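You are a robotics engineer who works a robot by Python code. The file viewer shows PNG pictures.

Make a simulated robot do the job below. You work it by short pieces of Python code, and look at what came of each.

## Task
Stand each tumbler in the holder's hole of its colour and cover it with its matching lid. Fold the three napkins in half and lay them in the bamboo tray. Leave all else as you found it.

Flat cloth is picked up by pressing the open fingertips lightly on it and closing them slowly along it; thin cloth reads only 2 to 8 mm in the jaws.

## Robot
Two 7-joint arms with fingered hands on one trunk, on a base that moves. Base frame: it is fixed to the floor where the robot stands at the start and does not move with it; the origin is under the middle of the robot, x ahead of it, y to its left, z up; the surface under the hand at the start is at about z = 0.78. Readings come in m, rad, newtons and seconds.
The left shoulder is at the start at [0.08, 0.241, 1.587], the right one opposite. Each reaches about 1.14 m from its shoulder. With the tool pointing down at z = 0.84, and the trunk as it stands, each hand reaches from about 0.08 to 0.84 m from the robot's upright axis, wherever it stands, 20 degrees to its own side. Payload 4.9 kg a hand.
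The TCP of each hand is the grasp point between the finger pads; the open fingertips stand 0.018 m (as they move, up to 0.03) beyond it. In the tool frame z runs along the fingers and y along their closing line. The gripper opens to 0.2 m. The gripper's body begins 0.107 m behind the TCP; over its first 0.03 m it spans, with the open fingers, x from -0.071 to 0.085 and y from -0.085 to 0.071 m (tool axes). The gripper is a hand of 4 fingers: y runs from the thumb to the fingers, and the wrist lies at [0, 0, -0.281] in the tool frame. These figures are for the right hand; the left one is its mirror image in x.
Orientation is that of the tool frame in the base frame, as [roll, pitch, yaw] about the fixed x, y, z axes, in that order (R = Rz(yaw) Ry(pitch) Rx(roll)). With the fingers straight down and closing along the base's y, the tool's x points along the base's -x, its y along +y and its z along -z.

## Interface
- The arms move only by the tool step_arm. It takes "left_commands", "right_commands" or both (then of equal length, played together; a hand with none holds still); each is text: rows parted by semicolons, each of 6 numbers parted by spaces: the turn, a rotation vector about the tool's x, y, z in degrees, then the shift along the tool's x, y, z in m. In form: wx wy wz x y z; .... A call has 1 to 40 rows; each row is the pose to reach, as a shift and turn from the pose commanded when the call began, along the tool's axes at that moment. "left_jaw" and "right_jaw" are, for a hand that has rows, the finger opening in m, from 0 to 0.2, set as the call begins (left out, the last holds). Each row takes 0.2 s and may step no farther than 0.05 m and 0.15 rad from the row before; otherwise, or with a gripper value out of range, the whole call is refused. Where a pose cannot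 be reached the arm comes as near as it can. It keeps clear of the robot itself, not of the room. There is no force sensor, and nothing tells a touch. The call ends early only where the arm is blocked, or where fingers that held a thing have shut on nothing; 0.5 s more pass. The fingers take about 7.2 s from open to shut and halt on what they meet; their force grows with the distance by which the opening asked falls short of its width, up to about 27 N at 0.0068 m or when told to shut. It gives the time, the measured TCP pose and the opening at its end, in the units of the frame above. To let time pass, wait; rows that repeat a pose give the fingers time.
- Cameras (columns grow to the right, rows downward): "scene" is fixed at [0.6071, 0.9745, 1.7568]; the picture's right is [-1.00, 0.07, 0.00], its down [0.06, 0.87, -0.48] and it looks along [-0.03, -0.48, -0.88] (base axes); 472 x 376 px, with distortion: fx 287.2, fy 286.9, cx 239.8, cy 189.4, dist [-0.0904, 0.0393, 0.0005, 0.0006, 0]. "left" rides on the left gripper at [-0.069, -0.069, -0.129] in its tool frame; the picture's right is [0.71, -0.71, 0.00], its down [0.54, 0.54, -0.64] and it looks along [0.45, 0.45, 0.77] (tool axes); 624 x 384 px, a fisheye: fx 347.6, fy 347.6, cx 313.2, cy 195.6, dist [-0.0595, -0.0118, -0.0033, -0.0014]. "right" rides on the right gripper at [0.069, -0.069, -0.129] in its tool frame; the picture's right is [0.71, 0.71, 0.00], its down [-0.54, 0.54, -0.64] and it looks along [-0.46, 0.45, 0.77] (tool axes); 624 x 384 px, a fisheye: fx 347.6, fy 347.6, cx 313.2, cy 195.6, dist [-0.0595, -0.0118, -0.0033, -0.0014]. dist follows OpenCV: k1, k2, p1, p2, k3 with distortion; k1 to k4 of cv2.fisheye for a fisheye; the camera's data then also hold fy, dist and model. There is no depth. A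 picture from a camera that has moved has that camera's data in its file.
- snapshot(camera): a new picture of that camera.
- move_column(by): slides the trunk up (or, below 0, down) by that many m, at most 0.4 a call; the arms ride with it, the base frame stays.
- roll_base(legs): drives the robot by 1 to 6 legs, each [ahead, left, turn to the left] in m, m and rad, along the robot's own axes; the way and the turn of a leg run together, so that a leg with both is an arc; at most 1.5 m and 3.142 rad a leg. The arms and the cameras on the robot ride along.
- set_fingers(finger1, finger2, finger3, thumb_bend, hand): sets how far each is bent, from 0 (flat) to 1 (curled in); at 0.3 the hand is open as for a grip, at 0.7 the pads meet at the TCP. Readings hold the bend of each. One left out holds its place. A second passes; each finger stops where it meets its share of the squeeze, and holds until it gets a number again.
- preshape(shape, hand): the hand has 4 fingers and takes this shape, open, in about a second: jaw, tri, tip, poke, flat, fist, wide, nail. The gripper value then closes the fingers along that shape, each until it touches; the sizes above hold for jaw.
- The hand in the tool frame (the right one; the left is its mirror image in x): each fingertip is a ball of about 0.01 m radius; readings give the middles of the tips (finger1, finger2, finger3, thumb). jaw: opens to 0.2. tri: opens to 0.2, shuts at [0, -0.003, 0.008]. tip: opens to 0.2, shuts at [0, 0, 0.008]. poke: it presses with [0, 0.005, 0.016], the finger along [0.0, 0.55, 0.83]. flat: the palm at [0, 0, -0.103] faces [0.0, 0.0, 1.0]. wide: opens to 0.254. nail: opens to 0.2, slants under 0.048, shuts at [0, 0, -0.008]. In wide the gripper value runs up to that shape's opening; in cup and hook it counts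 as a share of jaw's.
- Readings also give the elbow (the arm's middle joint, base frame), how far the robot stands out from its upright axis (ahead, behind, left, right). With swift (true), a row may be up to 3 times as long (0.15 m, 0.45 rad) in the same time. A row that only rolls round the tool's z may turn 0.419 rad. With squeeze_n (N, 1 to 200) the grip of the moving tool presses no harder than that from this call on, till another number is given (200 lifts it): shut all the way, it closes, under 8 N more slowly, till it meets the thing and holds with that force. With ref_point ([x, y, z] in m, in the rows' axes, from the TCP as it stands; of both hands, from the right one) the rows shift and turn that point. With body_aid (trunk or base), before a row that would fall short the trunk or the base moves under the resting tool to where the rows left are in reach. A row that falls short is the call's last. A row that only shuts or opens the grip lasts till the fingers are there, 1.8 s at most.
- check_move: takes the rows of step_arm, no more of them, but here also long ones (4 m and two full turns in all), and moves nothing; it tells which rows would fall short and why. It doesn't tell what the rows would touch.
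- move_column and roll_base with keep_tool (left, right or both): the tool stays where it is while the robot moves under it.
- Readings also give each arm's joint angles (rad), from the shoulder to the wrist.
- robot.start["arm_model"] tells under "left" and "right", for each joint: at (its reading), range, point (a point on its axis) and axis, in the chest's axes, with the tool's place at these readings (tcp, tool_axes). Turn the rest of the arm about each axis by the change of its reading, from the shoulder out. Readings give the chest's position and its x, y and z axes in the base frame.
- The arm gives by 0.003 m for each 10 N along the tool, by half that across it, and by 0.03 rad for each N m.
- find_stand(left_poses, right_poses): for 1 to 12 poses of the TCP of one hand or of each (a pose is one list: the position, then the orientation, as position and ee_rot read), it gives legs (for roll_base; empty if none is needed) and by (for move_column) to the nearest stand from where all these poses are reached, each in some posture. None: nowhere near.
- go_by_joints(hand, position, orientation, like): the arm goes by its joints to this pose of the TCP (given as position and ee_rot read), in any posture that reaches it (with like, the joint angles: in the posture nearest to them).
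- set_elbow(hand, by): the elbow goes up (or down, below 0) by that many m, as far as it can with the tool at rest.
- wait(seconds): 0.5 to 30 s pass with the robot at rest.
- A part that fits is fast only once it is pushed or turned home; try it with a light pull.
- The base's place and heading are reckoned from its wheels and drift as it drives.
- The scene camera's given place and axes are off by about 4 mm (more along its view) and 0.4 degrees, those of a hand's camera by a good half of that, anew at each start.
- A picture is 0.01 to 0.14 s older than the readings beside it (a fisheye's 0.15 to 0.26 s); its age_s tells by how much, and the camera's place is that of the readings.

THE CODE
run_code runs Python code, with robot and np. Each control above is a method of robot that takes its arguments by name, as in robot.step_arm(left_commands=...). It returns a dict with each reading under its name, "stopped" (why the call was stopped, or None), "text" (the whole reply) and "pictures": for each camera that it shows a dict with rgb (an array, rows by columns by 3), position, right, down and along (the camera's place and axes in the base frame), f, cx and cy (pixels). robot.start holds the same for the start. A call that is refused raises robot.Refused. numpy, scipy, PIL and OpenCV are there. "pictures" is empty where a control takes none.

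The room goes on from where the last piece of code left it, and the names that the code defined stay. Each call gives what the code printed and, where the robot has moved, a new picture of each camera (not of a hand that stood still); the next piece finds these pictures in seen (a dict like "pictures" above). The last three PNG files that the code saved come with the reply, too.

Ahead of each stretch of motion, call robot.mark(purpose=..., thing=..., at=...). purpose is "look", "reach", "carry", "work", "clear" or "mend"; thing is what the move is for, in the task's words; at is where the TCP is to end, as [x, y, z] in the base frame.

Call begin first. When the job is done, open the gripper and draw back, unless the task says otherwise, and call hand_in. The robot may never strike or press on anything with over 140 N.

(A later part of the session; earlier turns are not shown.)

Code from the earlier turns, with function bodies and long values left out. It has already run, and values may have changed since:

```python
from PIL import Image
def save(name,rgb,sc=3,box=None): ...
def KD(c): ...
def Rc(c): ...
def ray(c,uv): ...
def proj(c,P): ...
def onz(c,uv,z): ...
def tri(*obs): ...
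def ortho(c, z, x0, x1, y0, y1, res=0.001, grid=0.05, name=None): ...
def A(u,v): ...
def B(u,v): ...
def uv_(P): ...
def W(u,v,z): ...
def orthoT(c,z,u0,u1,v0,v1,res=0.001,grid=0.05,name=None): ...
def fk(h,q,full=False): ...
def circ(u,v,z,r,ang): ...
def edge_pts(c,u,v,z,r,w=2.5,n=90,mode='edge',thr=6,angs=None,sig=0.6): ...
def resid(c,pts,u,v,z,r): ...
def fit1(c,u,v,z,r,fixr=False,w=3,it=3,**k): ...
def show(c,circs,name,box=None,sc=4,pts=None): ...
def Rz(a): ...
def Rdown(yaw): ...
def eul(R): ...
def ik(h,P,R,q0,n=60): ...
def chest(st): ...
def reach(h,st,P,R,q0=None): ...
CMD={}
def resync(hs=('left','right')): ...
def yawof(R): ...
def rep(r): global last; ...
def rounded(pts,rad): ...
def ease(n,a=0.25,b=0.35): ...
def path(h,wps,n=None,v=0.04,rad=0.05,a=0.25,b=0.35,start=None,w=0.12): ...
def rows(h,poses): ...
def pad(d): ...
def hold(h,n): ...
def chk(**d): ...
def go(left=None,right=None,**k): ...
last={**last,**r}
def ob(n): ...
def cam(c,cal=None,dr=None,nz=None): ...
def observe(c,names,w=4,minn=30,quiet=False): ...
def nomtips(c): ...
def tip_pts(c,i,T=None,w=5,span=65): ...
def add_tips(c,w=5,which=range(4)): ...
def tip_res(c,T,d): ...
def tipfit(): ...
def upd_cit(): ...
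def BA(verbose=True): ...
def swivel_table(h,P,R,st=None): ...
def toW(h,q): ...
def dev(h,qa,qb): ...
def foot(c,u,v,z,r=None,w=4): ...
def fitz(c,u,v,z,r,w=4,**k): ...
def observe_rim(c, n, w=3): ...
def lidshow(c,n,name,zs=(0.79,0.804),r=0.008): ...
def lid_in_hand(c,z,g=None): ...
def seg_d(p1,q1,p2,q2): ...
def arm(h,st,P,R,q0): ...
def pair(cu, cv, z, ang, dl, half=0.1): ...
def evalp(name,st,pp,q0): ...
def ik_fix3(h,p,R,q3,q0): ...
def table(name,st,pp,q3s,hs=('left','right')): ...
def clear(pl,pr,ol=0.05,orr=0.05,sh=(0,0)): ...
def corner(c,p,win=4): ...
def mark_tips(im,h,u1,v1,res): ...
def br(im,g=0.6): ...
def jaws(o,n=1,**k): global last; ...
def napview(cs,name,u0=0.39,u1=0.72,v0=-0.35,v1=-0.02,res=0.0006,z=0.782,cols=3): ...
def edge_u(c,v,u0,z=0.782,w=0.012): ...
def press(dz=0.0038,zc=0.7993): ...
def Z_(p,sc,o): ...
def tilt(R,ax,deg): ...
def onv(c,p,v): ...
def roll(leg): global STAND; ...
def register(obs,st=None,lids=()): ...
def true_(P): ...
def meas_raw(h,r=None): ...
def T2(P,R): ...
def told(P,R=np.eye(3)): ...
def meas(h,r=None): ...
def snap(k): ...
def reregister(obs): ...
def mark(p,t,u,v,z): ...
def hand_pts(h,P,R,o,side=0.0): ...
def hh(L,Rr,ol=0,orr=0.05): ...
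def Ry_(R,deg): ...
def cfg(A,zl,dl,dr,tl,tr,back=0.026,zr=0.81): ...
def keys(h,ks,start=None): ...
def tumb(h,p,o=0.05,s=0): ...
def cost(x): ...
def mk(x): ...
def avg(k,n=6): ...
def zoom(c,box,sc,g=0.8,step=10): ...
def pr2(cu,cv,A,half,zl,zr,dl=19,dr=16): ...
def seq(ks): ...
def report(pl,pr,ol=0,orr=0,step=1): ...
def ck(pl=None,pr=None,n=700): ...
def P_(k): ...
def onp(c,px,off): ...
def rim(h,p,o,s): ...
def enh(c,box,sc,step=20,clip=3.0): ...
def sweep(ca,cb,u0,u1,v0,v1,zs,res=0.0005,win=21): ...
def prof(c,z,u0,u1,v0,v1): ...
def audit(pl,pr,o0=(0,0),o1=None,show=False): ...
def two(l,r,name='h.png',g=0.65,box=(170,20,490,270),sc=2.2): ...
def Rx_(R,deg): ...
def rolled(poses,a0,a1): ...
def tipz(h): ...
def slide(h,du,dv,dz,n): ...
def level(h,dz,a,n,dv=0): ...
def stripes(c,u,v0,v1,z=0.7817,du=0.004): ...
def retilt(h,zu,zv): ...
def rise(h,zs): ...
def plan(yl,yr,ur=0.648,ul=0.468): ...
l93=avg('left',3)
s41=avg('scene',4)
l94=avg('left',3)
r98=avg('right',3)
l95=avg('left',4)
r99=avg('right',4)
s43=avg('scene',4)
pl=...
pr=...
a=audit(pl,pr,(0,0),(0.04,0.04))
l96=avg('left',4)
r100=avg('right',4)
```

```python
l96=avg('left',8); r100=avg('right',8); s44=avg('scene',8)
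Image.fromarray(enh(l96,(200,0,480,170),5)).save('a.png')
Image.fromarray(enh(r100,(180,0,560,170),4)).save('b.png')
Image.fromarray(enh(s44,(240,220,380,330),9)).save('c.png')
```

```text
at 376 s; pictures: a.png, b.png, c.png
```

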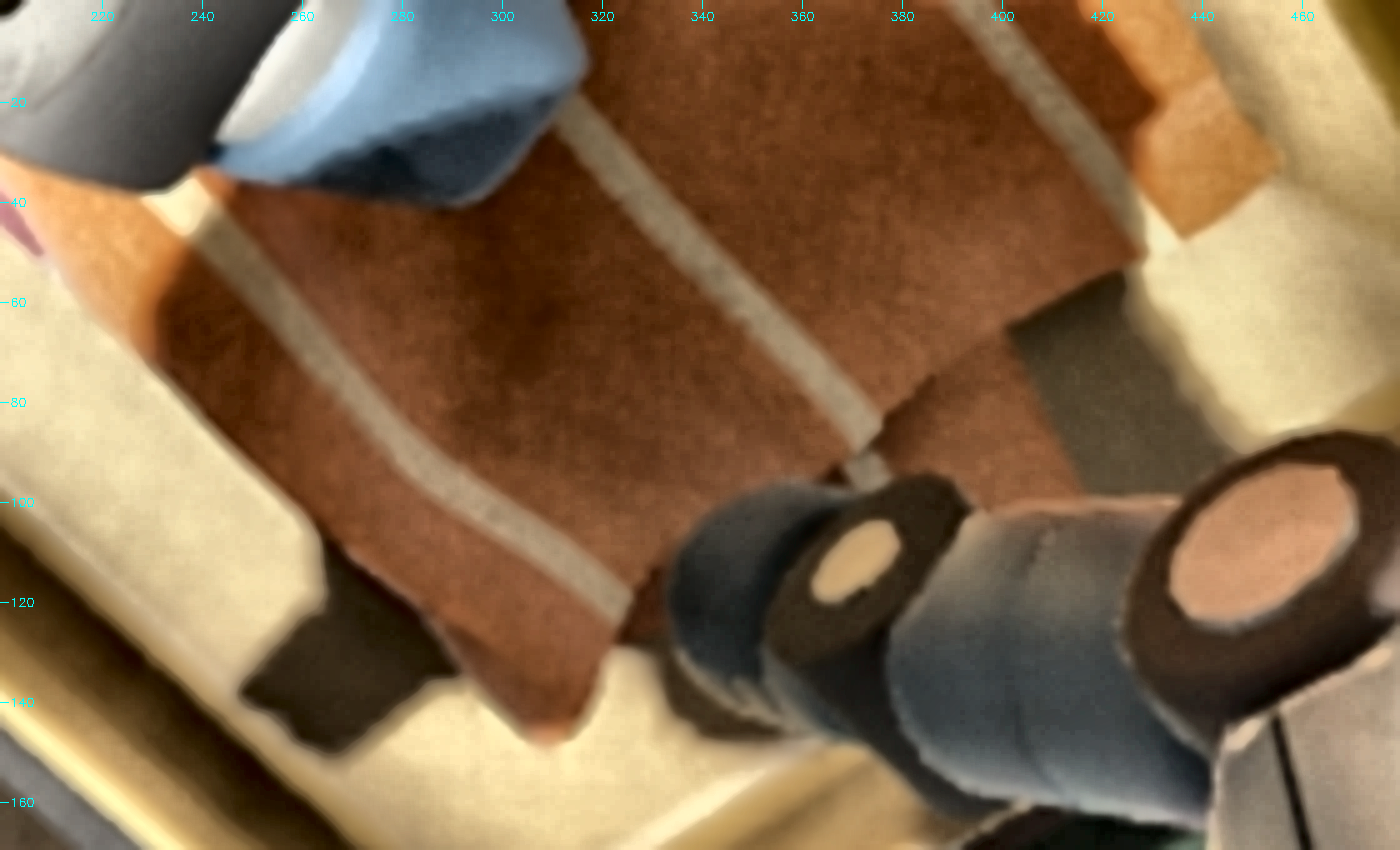

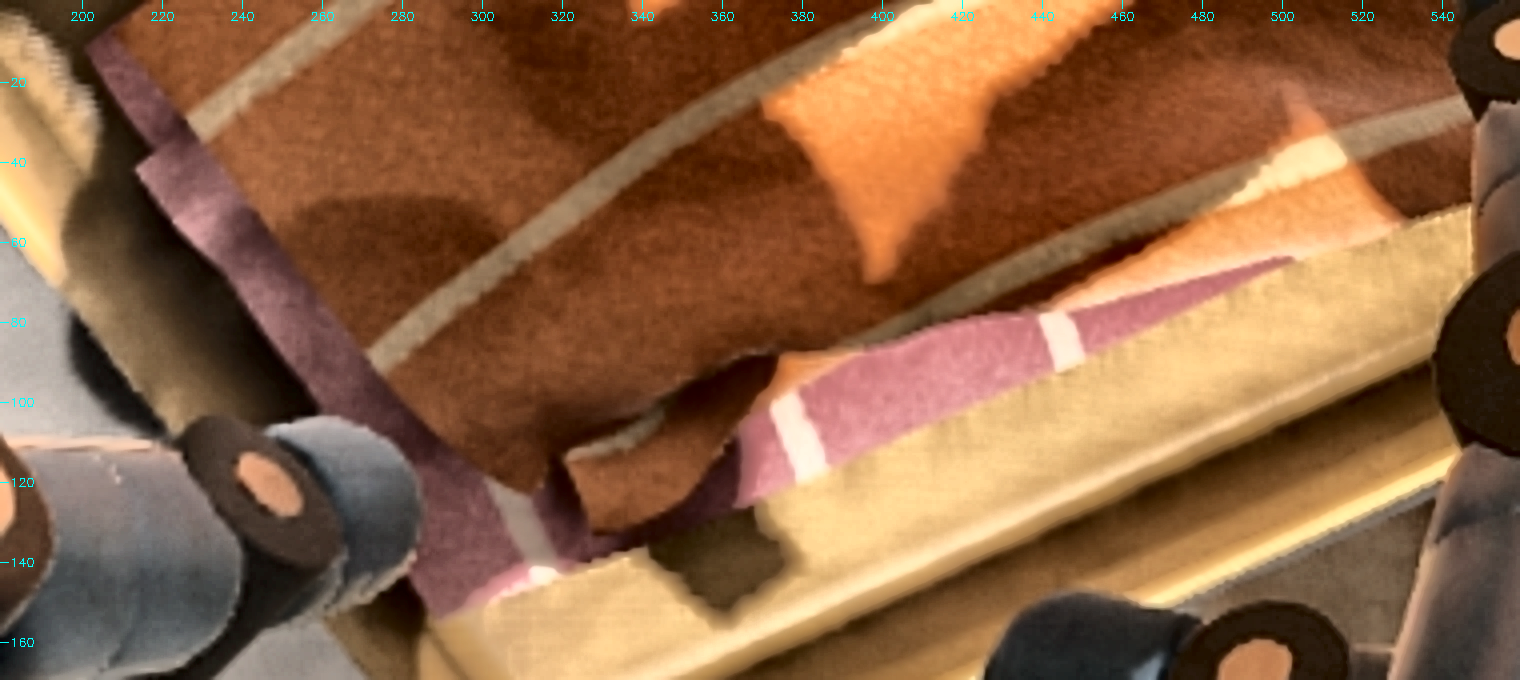

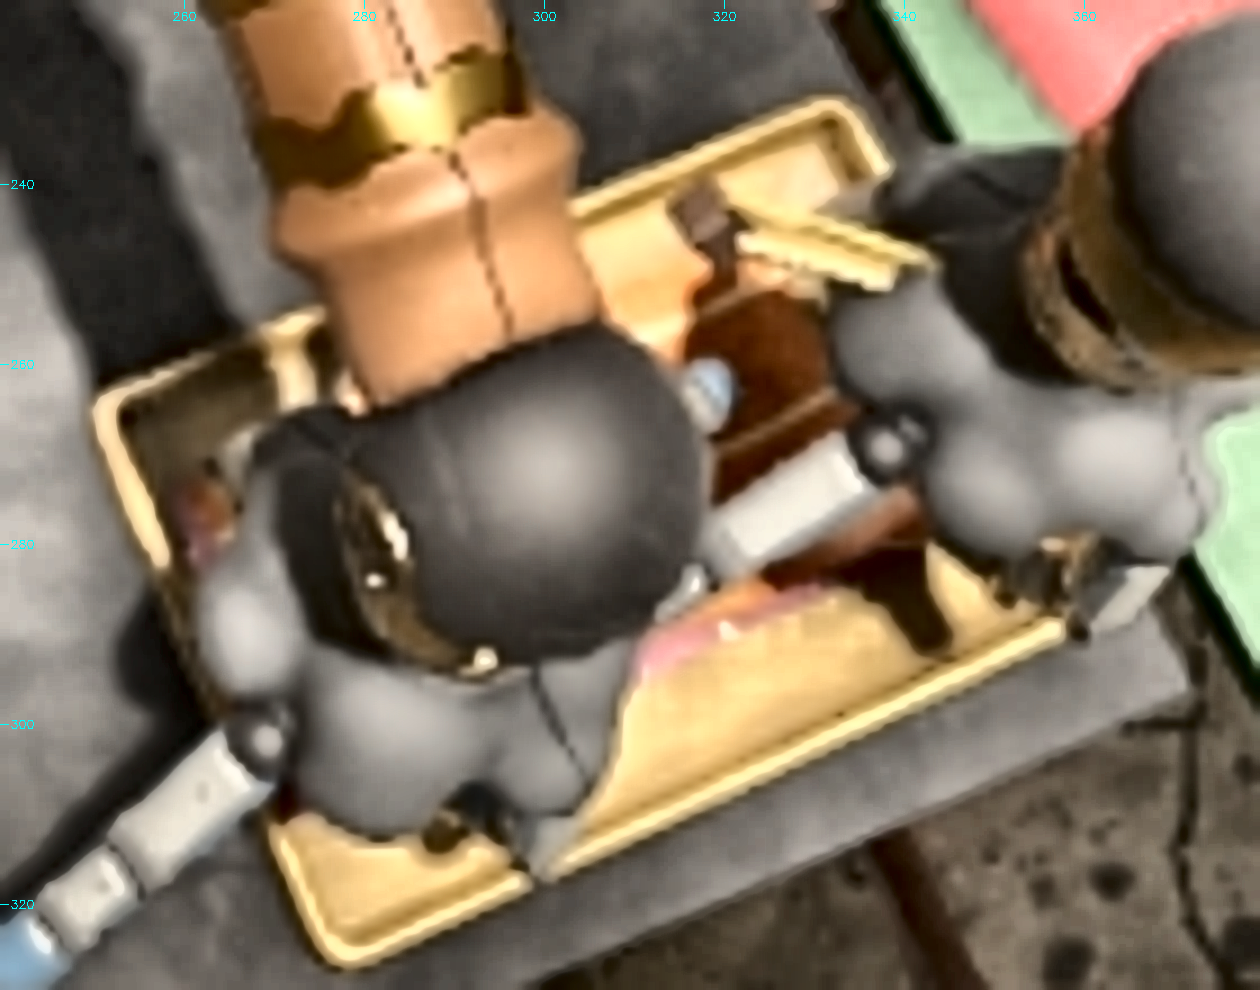

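```python
ims=[br(orthoT(cam(c),0.7865,0.42,0.54,0.54,0.72,0.00025,0.01),0.7) for c in(l93,l96)]
Image.fromarray(np.hstack(ims)).save('a.png')
for n,p in(('top corner',(456,30)),('top edge@stripe1',(432,49)),('top edge@bottom edge',(401,65)),('bottom edge near thumb',(416,99)),('top edge@stripe2',(374,88))):
    print(n,np.round(uv_(onz(cam(l96),p,0.787)),4))
for n,p in(('pink corner',(240,141)),('pink fold corner',(170,202))):
    print(n,np.round(uv_(onz(cam(l93),p,0.7865)),4))
print('scene pink',np.round(uv_(onz(cam(s41),(321,249.5),0.7865)),4),np.round(uv_(onz(cam(s41),(338,280),0.7865)),4))
```

```text
top corner [0.4748 0.5657 0.787 ]
top edge@stripe1 [0.4718 0.5884 0.787 ]
top edge@bottom edge [0.4738 0.6132 0.787 ]
bottom edge near thumb [0.4457 0.6179 0.787 ]
top edge@stripe2 [0.4703 0.638  0.787 ]
pink corner [0.4884 0.5871 0.7865]
pink fold corner [0.4873 0.7007 0.7865]
scene pink [0.4894 0.5803 0.7865] [0.4861 0.6945 0.7865]
at 376 s; pictures: a.png
```

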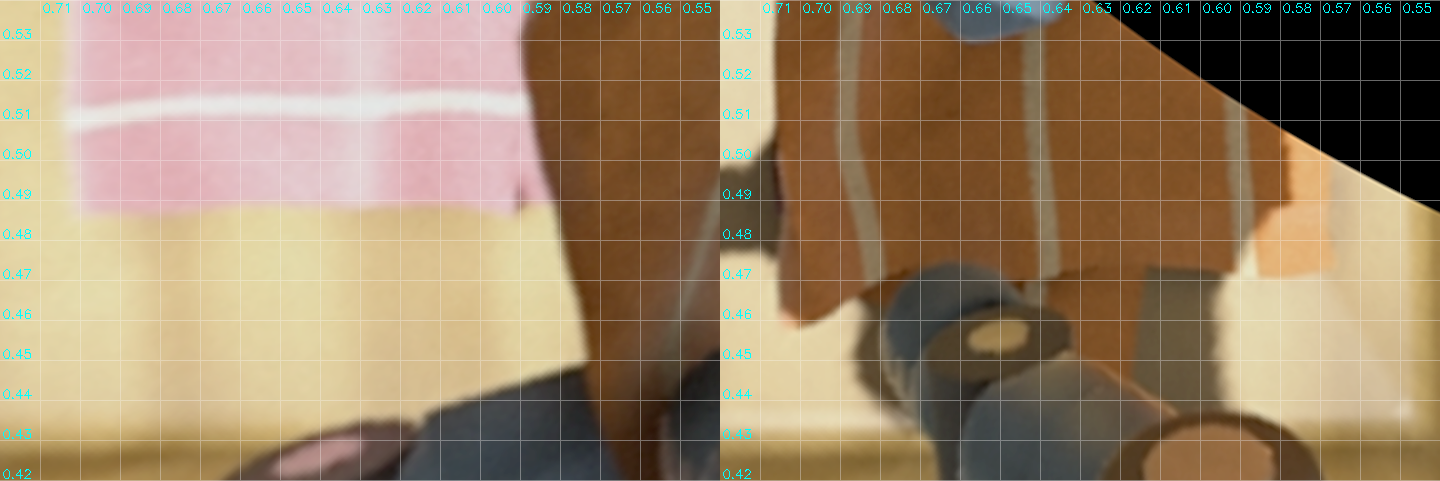

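```python
def tcp_for(tu,tv,yaw,half,s=1): return tu+s*half*np.sin(np.radians(yaw)),tv-s*half*np.cos(np.radians(yaw))
cu,cv=tcp_for(0.481,0.576,-20,0.065); print(cu,cv)
pl=keys('left',[(4,0.470,0.640,0.878,5,0),(8,0.455,0.570,0.866,-8,0),(12,cu,cv,0.835,-20,0),(15,cu,cv,0.812,-20,0)])
pr=keys('right',[(4,0.760,0.650,0.930,15,0),(9,0.800,0.560,0.990,8,0),(15,0.790,0.440,1.02,-10,0)])
a=audit(pl,pr,(0.04,0.04),(0.11,0.04),show=False); ck(pl,pr)
c2=tcp_for(0.456,0.613,-20,0.065)
pl2=keys('left',[(3,cu,cv,0.8040,-20,0),(4,cu,cv,0.8040,-20,0),(12,*c2,0.8040,-20,0)],start=pl[-1])
a2=audit(pl2,[pr[-1]],(0.11,0.04))
```

```text
0.4587686906838315 0.5149199796489159
min hands 0.013(1) rimL 0.014(14) rimR 0.054(1) tumblers 0.184(15) | spacing 0.216..0.398
check: every row is in reach
min hands 0.122(1) rimL 0.014(1) rimR 0.208(1) tumblers 0.184(1) | spacing 0.399..0.431
at 376 s; pictures: scene
```

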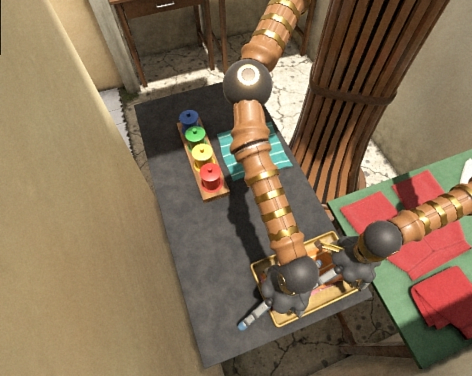

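```python
pr=keys('right',[(4,0.745,0.650,0.930,15,0),(9,0.765,0.560,0.990,10,0),(15,0.740,0.430,1.02,-10,0)])
a=audit(pl,pr,(0.04,0.04),(0.11,0.04)); assert a.min()>0.005
mark('mend','orange napkin: draw its top corner onto the lower one',cu,cv,0.804)
r=go(left=pl,right=pr,left_jaw=0.11,right_jaw=0.04)
l97=avg('left',4); r101=avg('right',4); s45=avg('scene',4)
napview([l97,r101],'c.png',0.41,0.76,0.52,0.78,0.0005,0.788,2)
Image.fromarray(enh(s45,(240,220,380,330),9)).save('b.png')
```

```text
min hands 0.012(1) rimL 0.014(14) rimR 0.055(1) tumblers 0.176(15) | spacing 0.215..0.360
t 380.3 stopped: None | base [0.071, 0.0987, 1.276] chest z 1.4801
  left [0.4589 0.5146 0.8116] err [ 0.1 -0.3 -0.4] yaw -20.1 z-ax [-0. -0. -1.] open 0.1093 elbow [0.08 0.61 1.22] q [0.279, 0.96, -1.799, 1.48, 0.958, -1.328, 1.559]
  right [0.7395 0.4303 1.02  ] err [-0.5  0.3  0. ] yaw -9.8 z-ax [-0.005 -0.001 -1.   ] open 0.0398 elbow [0.78 0.02 1.42] q [1.068, 1.466, -1.876, 1.813, 1.391, -1.3, 0.396]
at 380 s; pictures: scene, right, left, c.png, b.png
```

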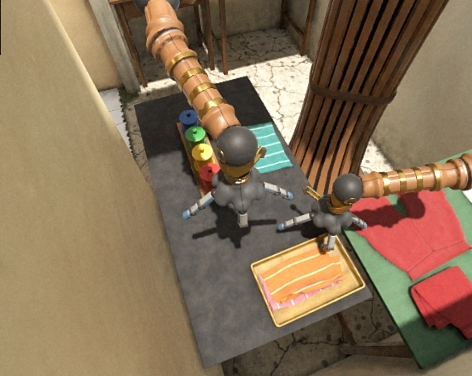

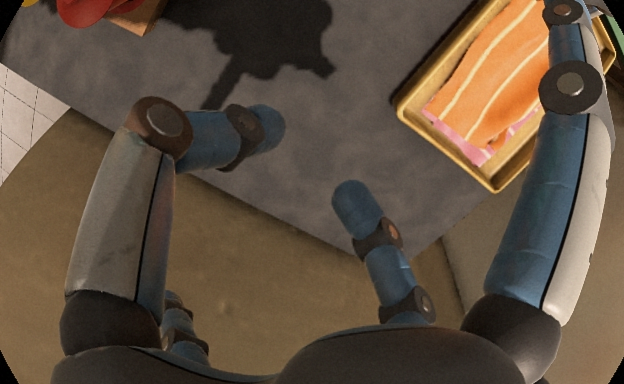

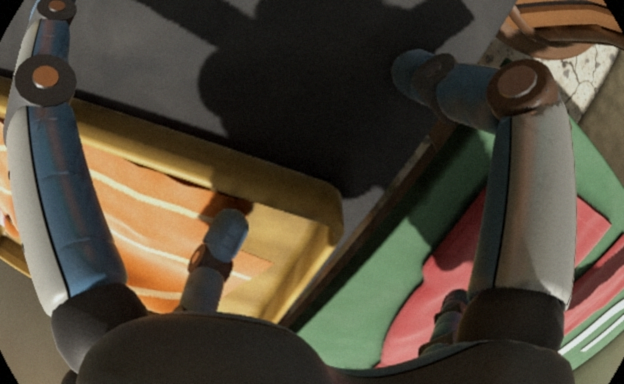

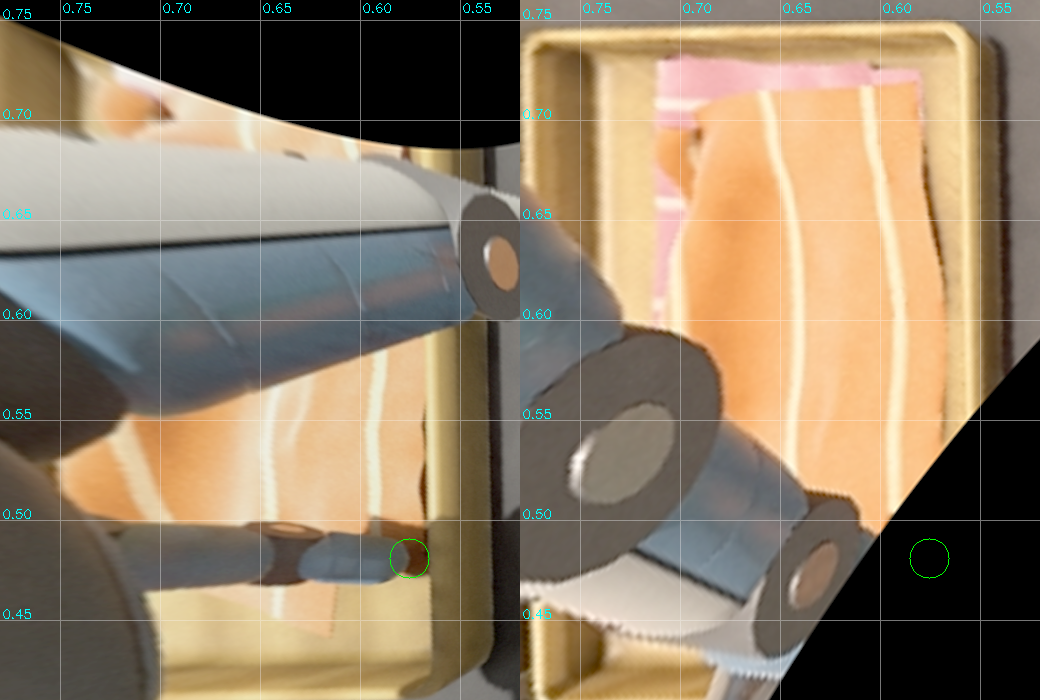

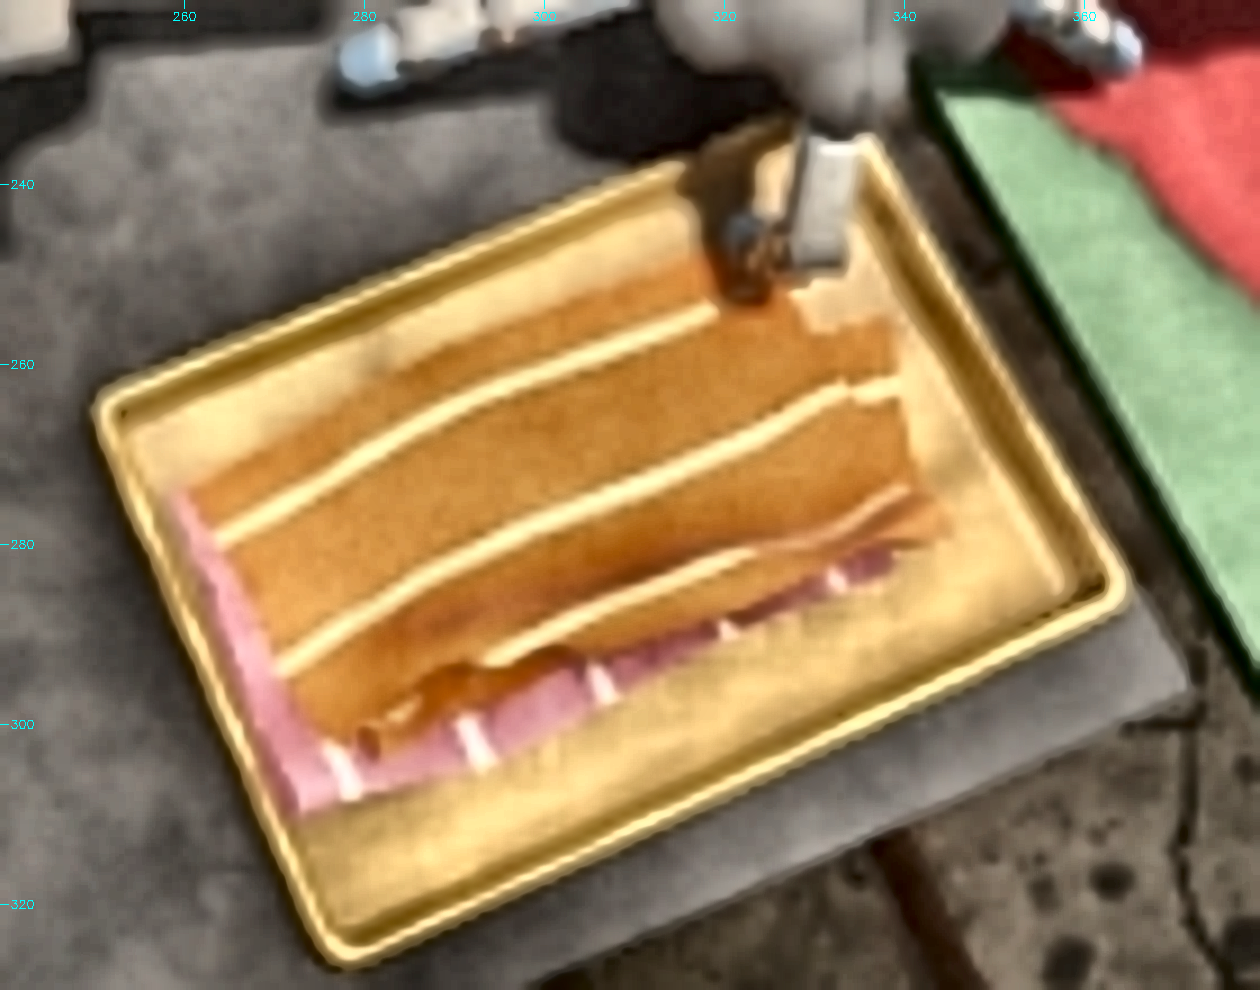

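```python
c2=tcp_for(0.455,0.613,-20,0.065)
pl2=keys('left',[(3,cu,cv,0.8040,-20,0),(4,cu,cv,0.8040,-20,0),(12,*c2,0.8040,-20,0)])
a2=audit(pl2,None,(0.11,0.04)); assert a2.min()>0.005
r=go(left=pl2)
l98=avg('left',4); r102=avg('right',4); s46=avg('scene',4)
napview([l98,r102],'c.png',0.41,0.76,0.52,0.78,0.0005,0.788,2)
Image.fromarray(enh(s46,(240,220,380,330),9)).save('b.png')
```

```text
min hands 0.078(1) rimL 0.014(1) rimR 0.206(1) tumblers 0.176(1) | spacing 0.361..0.395
t 383.0 stopped: None | base [0.071, 0.0987, 1.276] chest z 1.4816
  left [0.4328 0.552  0.805 ] err [0.  0.1 1. ] yaw -20.2 z-ax [ 0.004  0.005 -1.   ] open 0.1105 elbow [0.06 0.62 1.22] q [0.365, 0.965, -1.831, 1.485, 0.956, -1.304, 1.496]
  right [0.7396 0.4302 1.0202] err [-0.4  0.2  0.2] yaw -9.8 z-ax [-0.005 -0.001 -1.   ] open 0.0398 elbow [0.78 0.02 1.42] q [1.068, 1.464, -1.878, 1.812, 1.389, -1.299, 0.394]
at 383 s; pictures: scene, left, c.png, b.png
```

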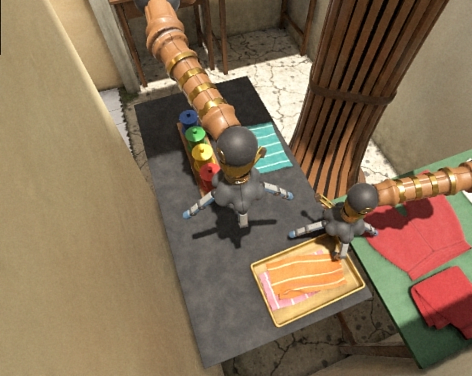

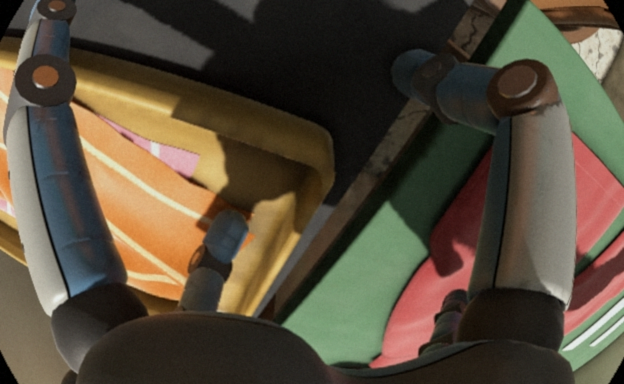

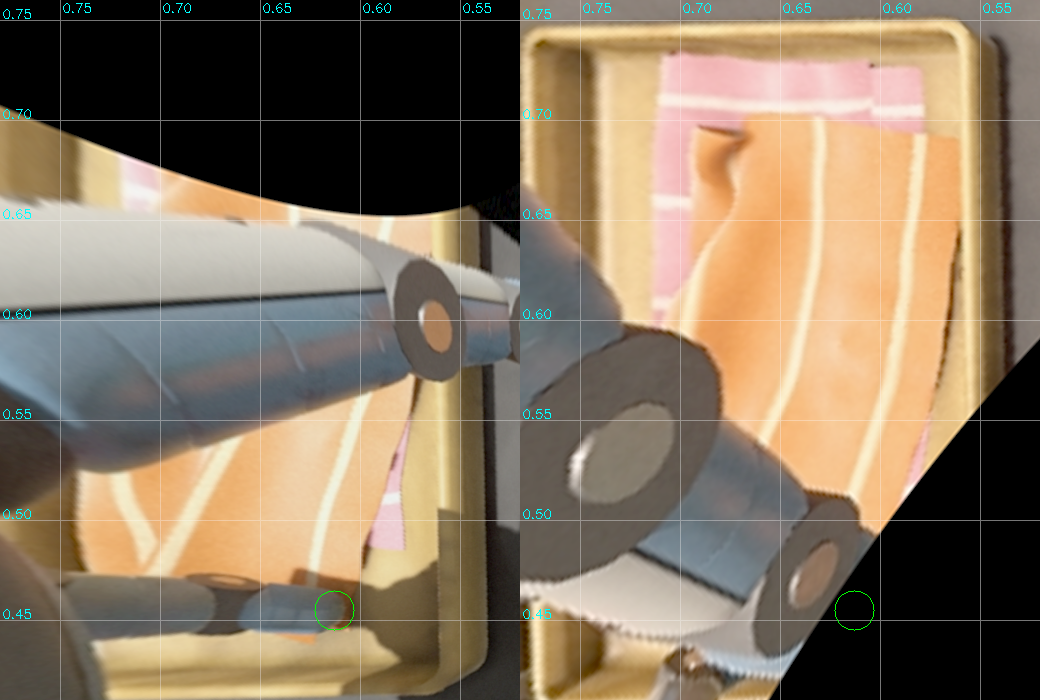

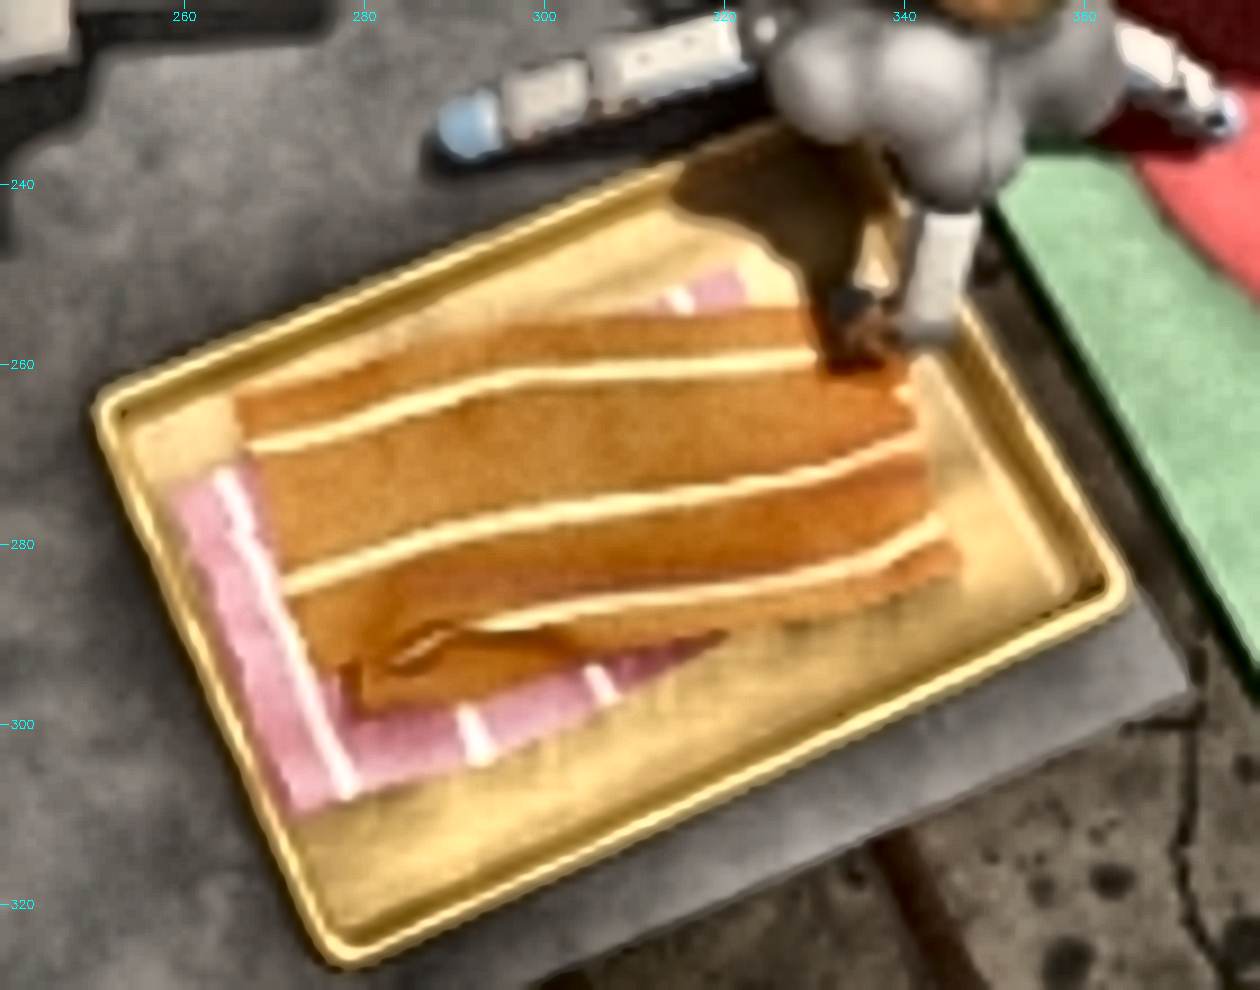

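```python
r102=avg('right',8); s46=avg('scene',10)
Image.fromarray(enh(r102,(400,0,580,190),6)).save('a.png')
Image.fromarray(enh(s46,(255,255,355,315),13,step=10)).save('b.png')
print(np.round(uv_(cam(s46)['position']),3),np.round(uv_(cam(r102)['position']),3))
```

```text
[0.865 0.754 1.753] [0.661 0.376 1.15 ]
at 383 s; pictures: a.png, b.png
```

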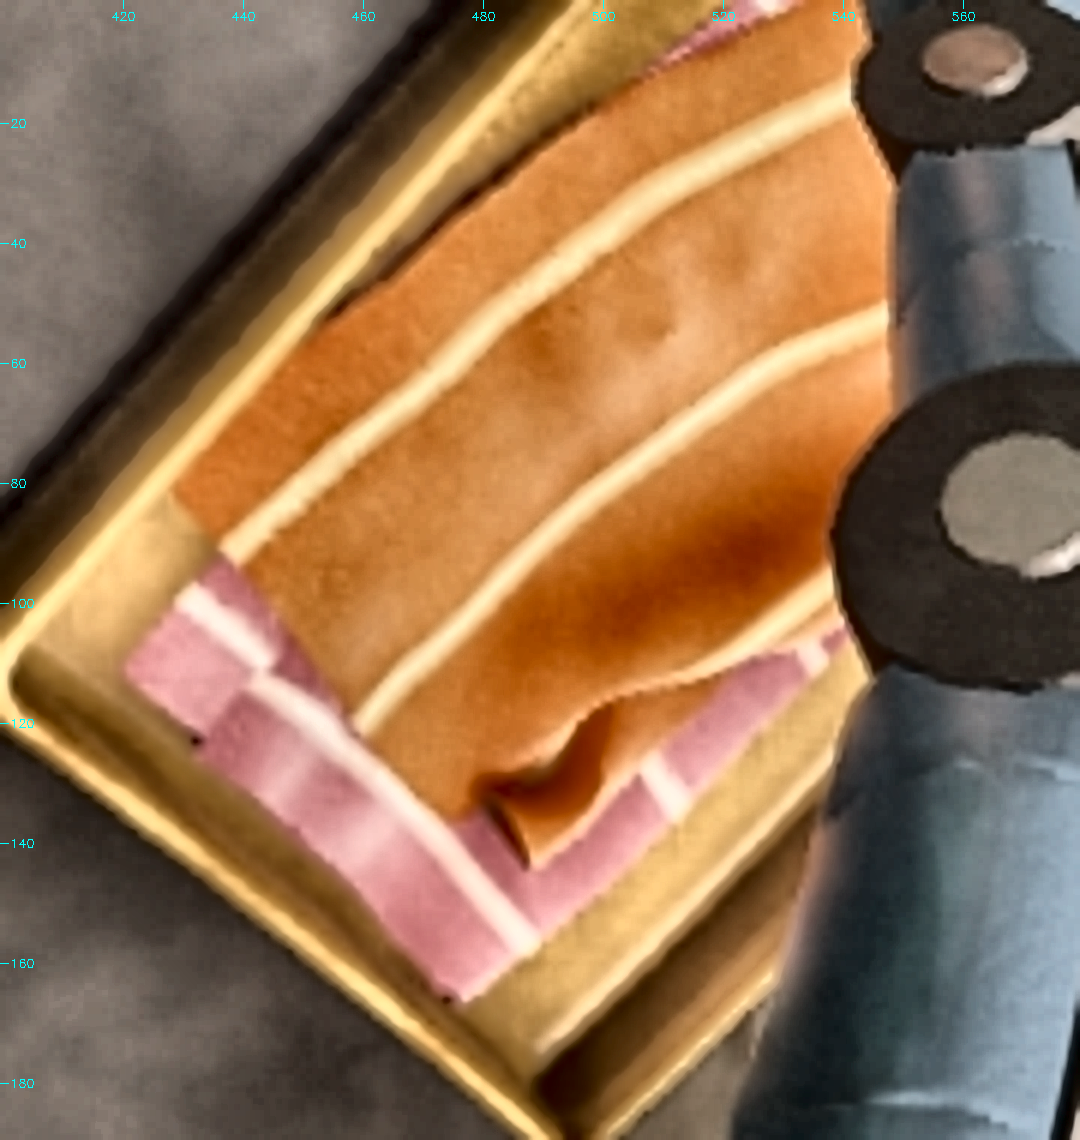

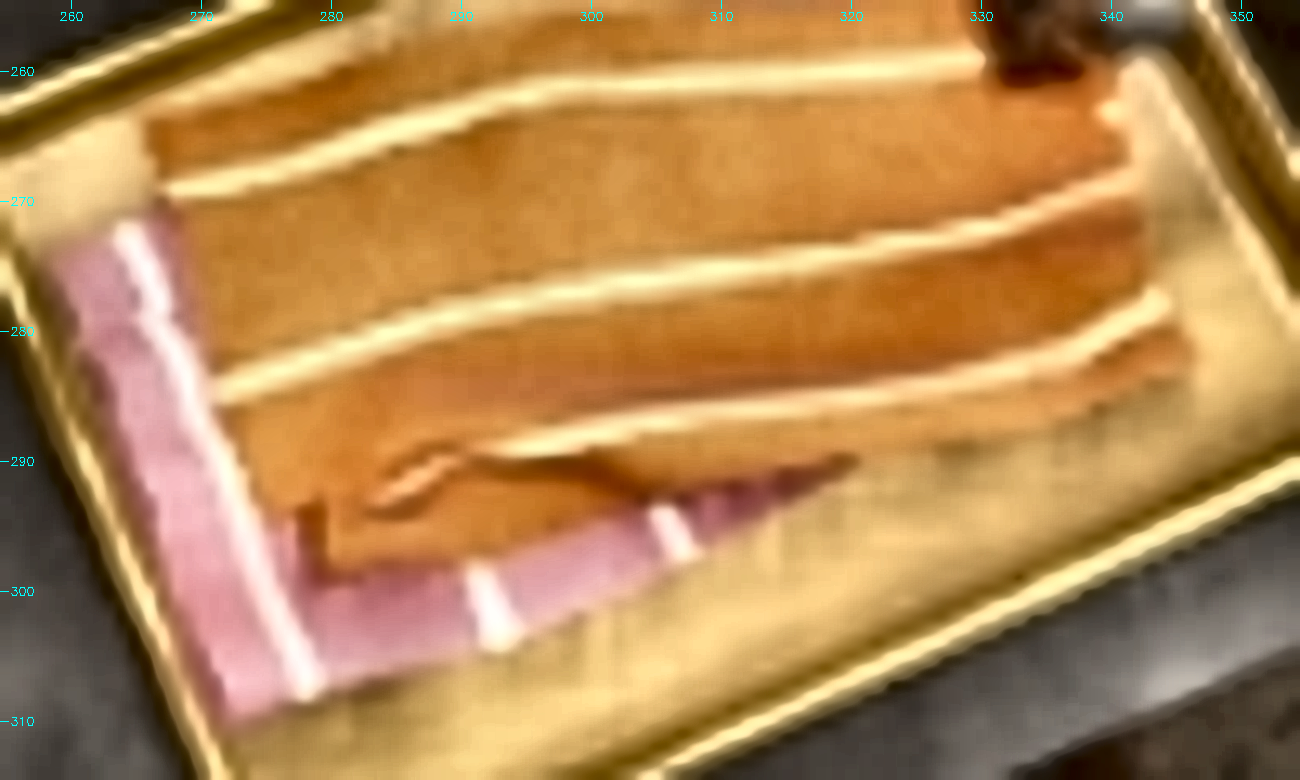

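```python
def tricurve(c1,p,c2,curve,zs=np.arange(0.78,0.84,0.0005)):
    cur=np.array(curve,float); t=np.linspace(0,len(cur)-1,200); pts=np.c_[np.interp(t,range(len(cur)),cur[:,0]),np.interp(t,range(len(cur)),cur[:,1])]
    best=min(((tri((c1,p),(c2,tuple(q)))) for q in pts),key=lambda x:sum(x[1])); return np.round(uv_(best[0]),4),best[1]
cs,cr=cam(s46),cam(r102)
mid=[(283.5,293.2),(289,290),(293,289),(300,288),(310,286.3),(320,285.3),(330,283.8),(337,281.5),(344,277.7)]
for p in((537,98.5),(528,104),(518,110),(505,115),(492,123)): print('mid',p,tricurve(cr,p,cs,mid))
s2=[(271,284.5),(280,282),(290,278.8),(300,276.7),(320,274),(330,272)]
for p in((460,120),(480,97),(510,72),(545,52)): print('s2',p,tricurve(cr,p,cs,s2))
fr=[(279,299.3),(290,297.7),(297,296.3),(305,293),(320,289.3)]
for p in((488,143),(500,134),(515,118)): print('front',p,tricurve(cr,p,cs,fr))
for n,a_,b_ in(('pink corner',(476,166),(272,310)),('pink bottom corner',(420,110),(257.5,274.5)),('top far corner',(428,82),(265.5,263.7)),('dimple',(477,136),(276,294.5))):
    P,e=tri((cr,a_),(cs,b_)); print(n,np.round(uv_(P),4),e)
```

```text
mid (537, 98.5) (array([0.6005, 0.6778, 0.8118]), [0.2, 0.2])
mid (528, 104) (array([0.6157, 0.6742, 0.8103]), [0.3, 0.3])
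mid (518, 110) (array([0.6325, 0.67  , 0.8088]), [0.0, 0.0])
mid (505, 115) (array([0.6507, 0.6655, 0.8025]), [0.1, 0.1])
mid (492, 123) (array([0.6717, 0.6661, 0.7941]), [0.1, 0.1])
s2 (460, 120) (array([0.6994, 0.6268, 0.7937]), [0.1, 0.1])
s2 (480, 97) (array([0.6594, 0.6297, 0.7861]), [0.1, 0.1])
s2 (510, 72) (array([0.6047, 0.6368, 0.7866]), [0.0, 0.0])
s2 (545, 52) (array([0.5438, 0.6527, 0.7921]), [0.0, 0.0])
front (488, 143) (array([0.6943, 0.6798, 0.8008]), [0.1, 0.1])
front (500, 134) (array([0.6737, 0.6846, 0.7995]), [0.1, 0.1])
front (515, 118) (array([0.6421, 0.6904, 0.7921]), [0.1, 0.1])
pink corner [0.7305 0.7    0.7946] [0.0, 0.0]
pink bottom corner [0.727  0.5799 0.785 ] [2.1, 2.1]
top far corner [0.6912 0.5575 0.7956] [0.4, 0.4]
dimple [0.6993 0.6617 0.7962] [0.5, 0.5]
at 383 s; pictures: none, as the robot has not moved
```

```python
pr=keys('right',[(6,0.700,0.590,0.940,-9,0),(11,0.655,0.662,0.850,-8,0),(15,0.652,0.6675,0.8095,-8,0)])
a=audit(None,pr,(0.11,0.04),(0.11,0.045)); ck(None,pr); assert a.min()>0.004
mark('mend','orange napkin: draw its top layer forward at the fold',0.652,0.695,0.82)
r=go(right=pr,right_jaw=0.045,squeeze_n=6)
r103=avg('right',4)
P,R=CMD['right']; pr2_=[(P+W(0.002,0.015,0)*(i+1)/7,R) for i in range(7)]
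a=audit(None,pr2_,(0.11,0.045),(0.11,0.0))
Image.fromarray(enh(r103,(150,0,480,260),4)).save('a.png')
napview([r103],'c.png',0.55,0.76,0.54,0.78,0.0004,0.79,1)
```

```text
min hands 0.043(11) rimL 0.016(1) rimR 0.020(15) tumblers 0.180(1) | spacing 0.248..0.389
check: every row is in reach
t 386.3 stopped: None | base [0.071, 0.0987, 1.276] chest z 1.4808
  left [0.4324 0.5527 0.8055] err [-0.4  0.8  1.5] yaw -20.1 z-ax [ 0.005  0.007 -1.   ] open 0.1092 elbow [0.06 0.62 1.22] q [0.365, 0.967, -1.831, 1.491, 0.953, -1.307, 1.501]
  right [0.6517 0.6677 0.8095] err [-0.3  0.2  0. ] yaw -8.0 z-ax [-0.002 -0.001 -1.   ] open 0.0448 elbow [0.64 0.28 1.28] q [0.354, 1.136, -1.817, 0.88, 1.363, -1.115, 0.208]
min hands 0.055(1) rimL 0.016(1) rimR 0.010(7) tumblers 0.304(1) | spacing 0.249..0.257
at 386 s; pictures: scene, right, a.png, c.png
```

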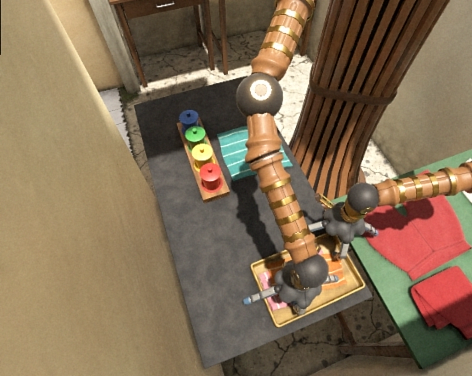

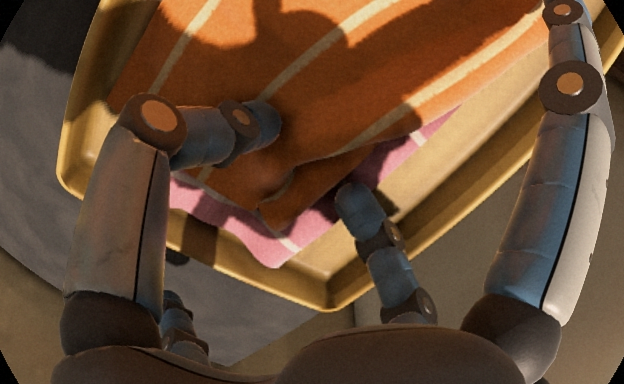

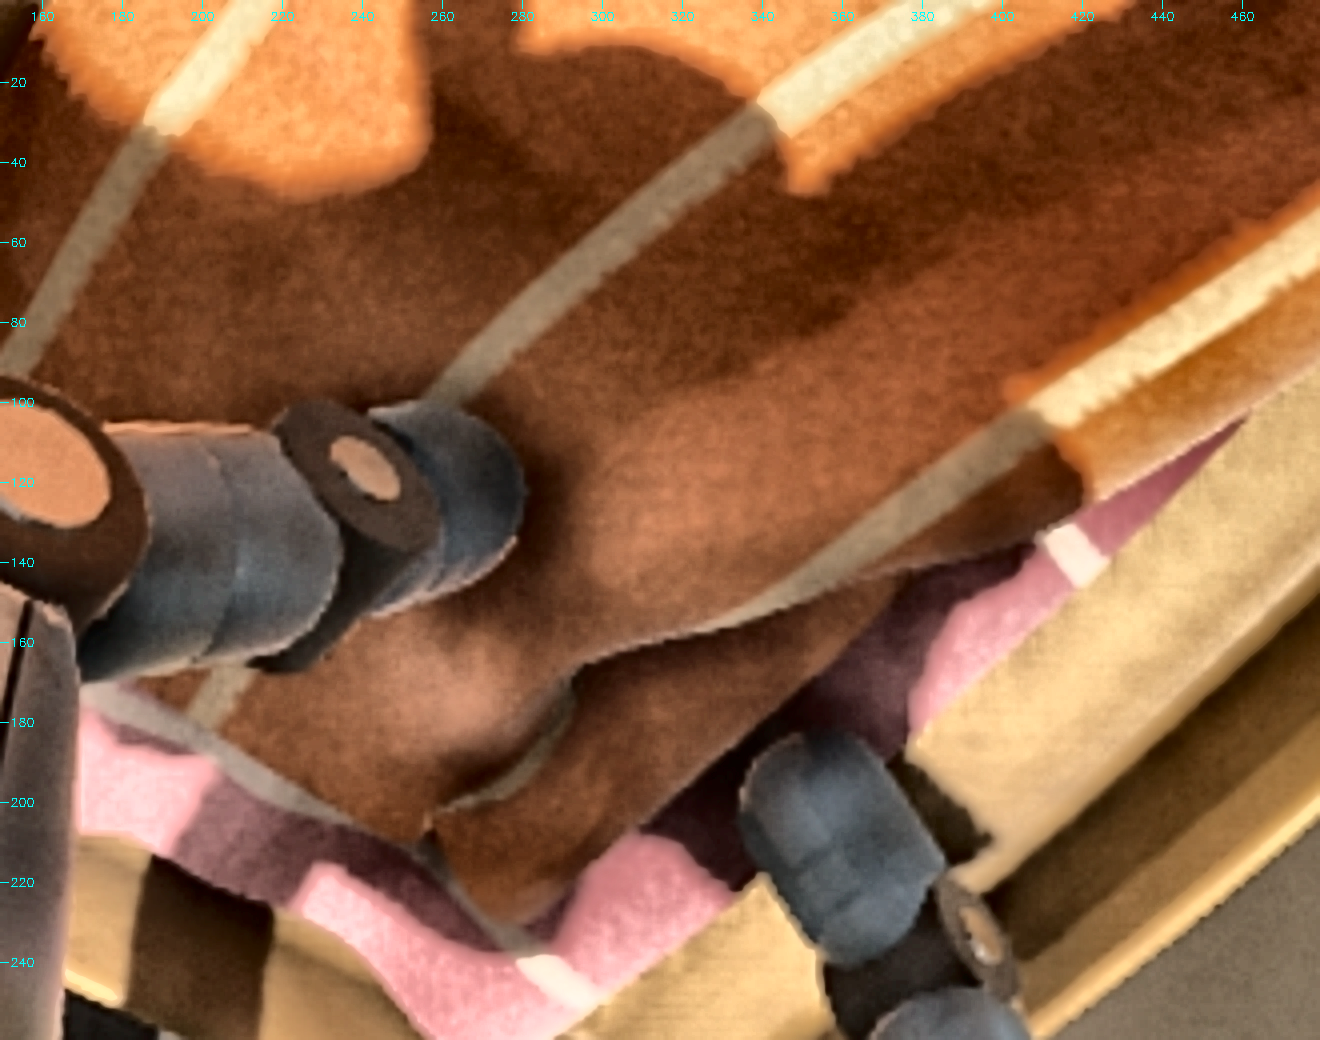

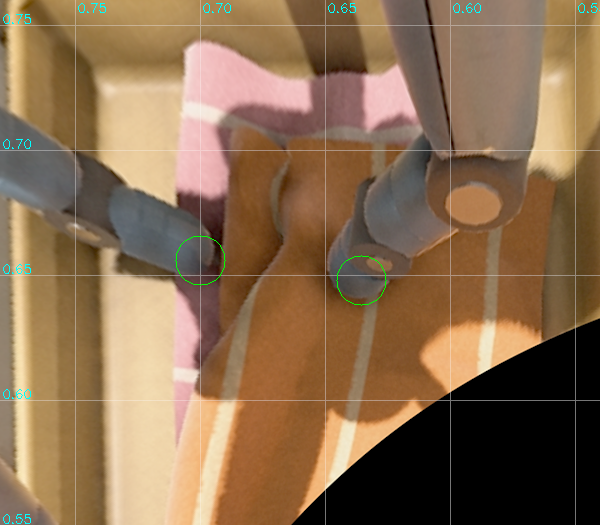

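```python
r=go(right=pr2_,right_jaw=0.004,squeeze_n=6)
print(last['right_fingertips'],last['right_bend'])
r104=avg('right',4)
Image.fromarray(enh(r104,(150,0,480,260),4)).save('a.png')
napview([r103,r104],'c.png',0.55,0.76,0.54,0.78,0.0004,0.79,2)
```

```text
t 388.9 stopped: None | base [0.071, 0.0987, 1.276] chest z 1.4808
  left [0.4324 0.5524 0.8055] err [-0.4  0.5  1.5] yaw -20.2 z-ax [ 0.004  0.005 -1.   ] open 0.1092 elbow [0.06 0.62 1.22] q [0.365, 0.967, -1.831, 1.491, 0.953, -1.307, 1.501]
  right [0.6542 0.6824 0.8101] err [ 0.2 -0.1  0.6] yaw -8.0 z-ax [-0.002 -0.001 -1.   ] open 0.0062 elbow [0.62 0.3  1.28] q [0.302, 1.131, -1.785, 0.789, 1.382, -1.115, 0.159]
[[0.1224, 0.0004, 0.0032], [0.0007, 0.0082, 0.005], [-0.1251, 0.0005, 0.0031], [-0.0005, -0.0113, 0.0076]] [0.22, 0.71, 0.2, 0.68]
at 389 s; pictures: scene, right, a.png, c.png
```

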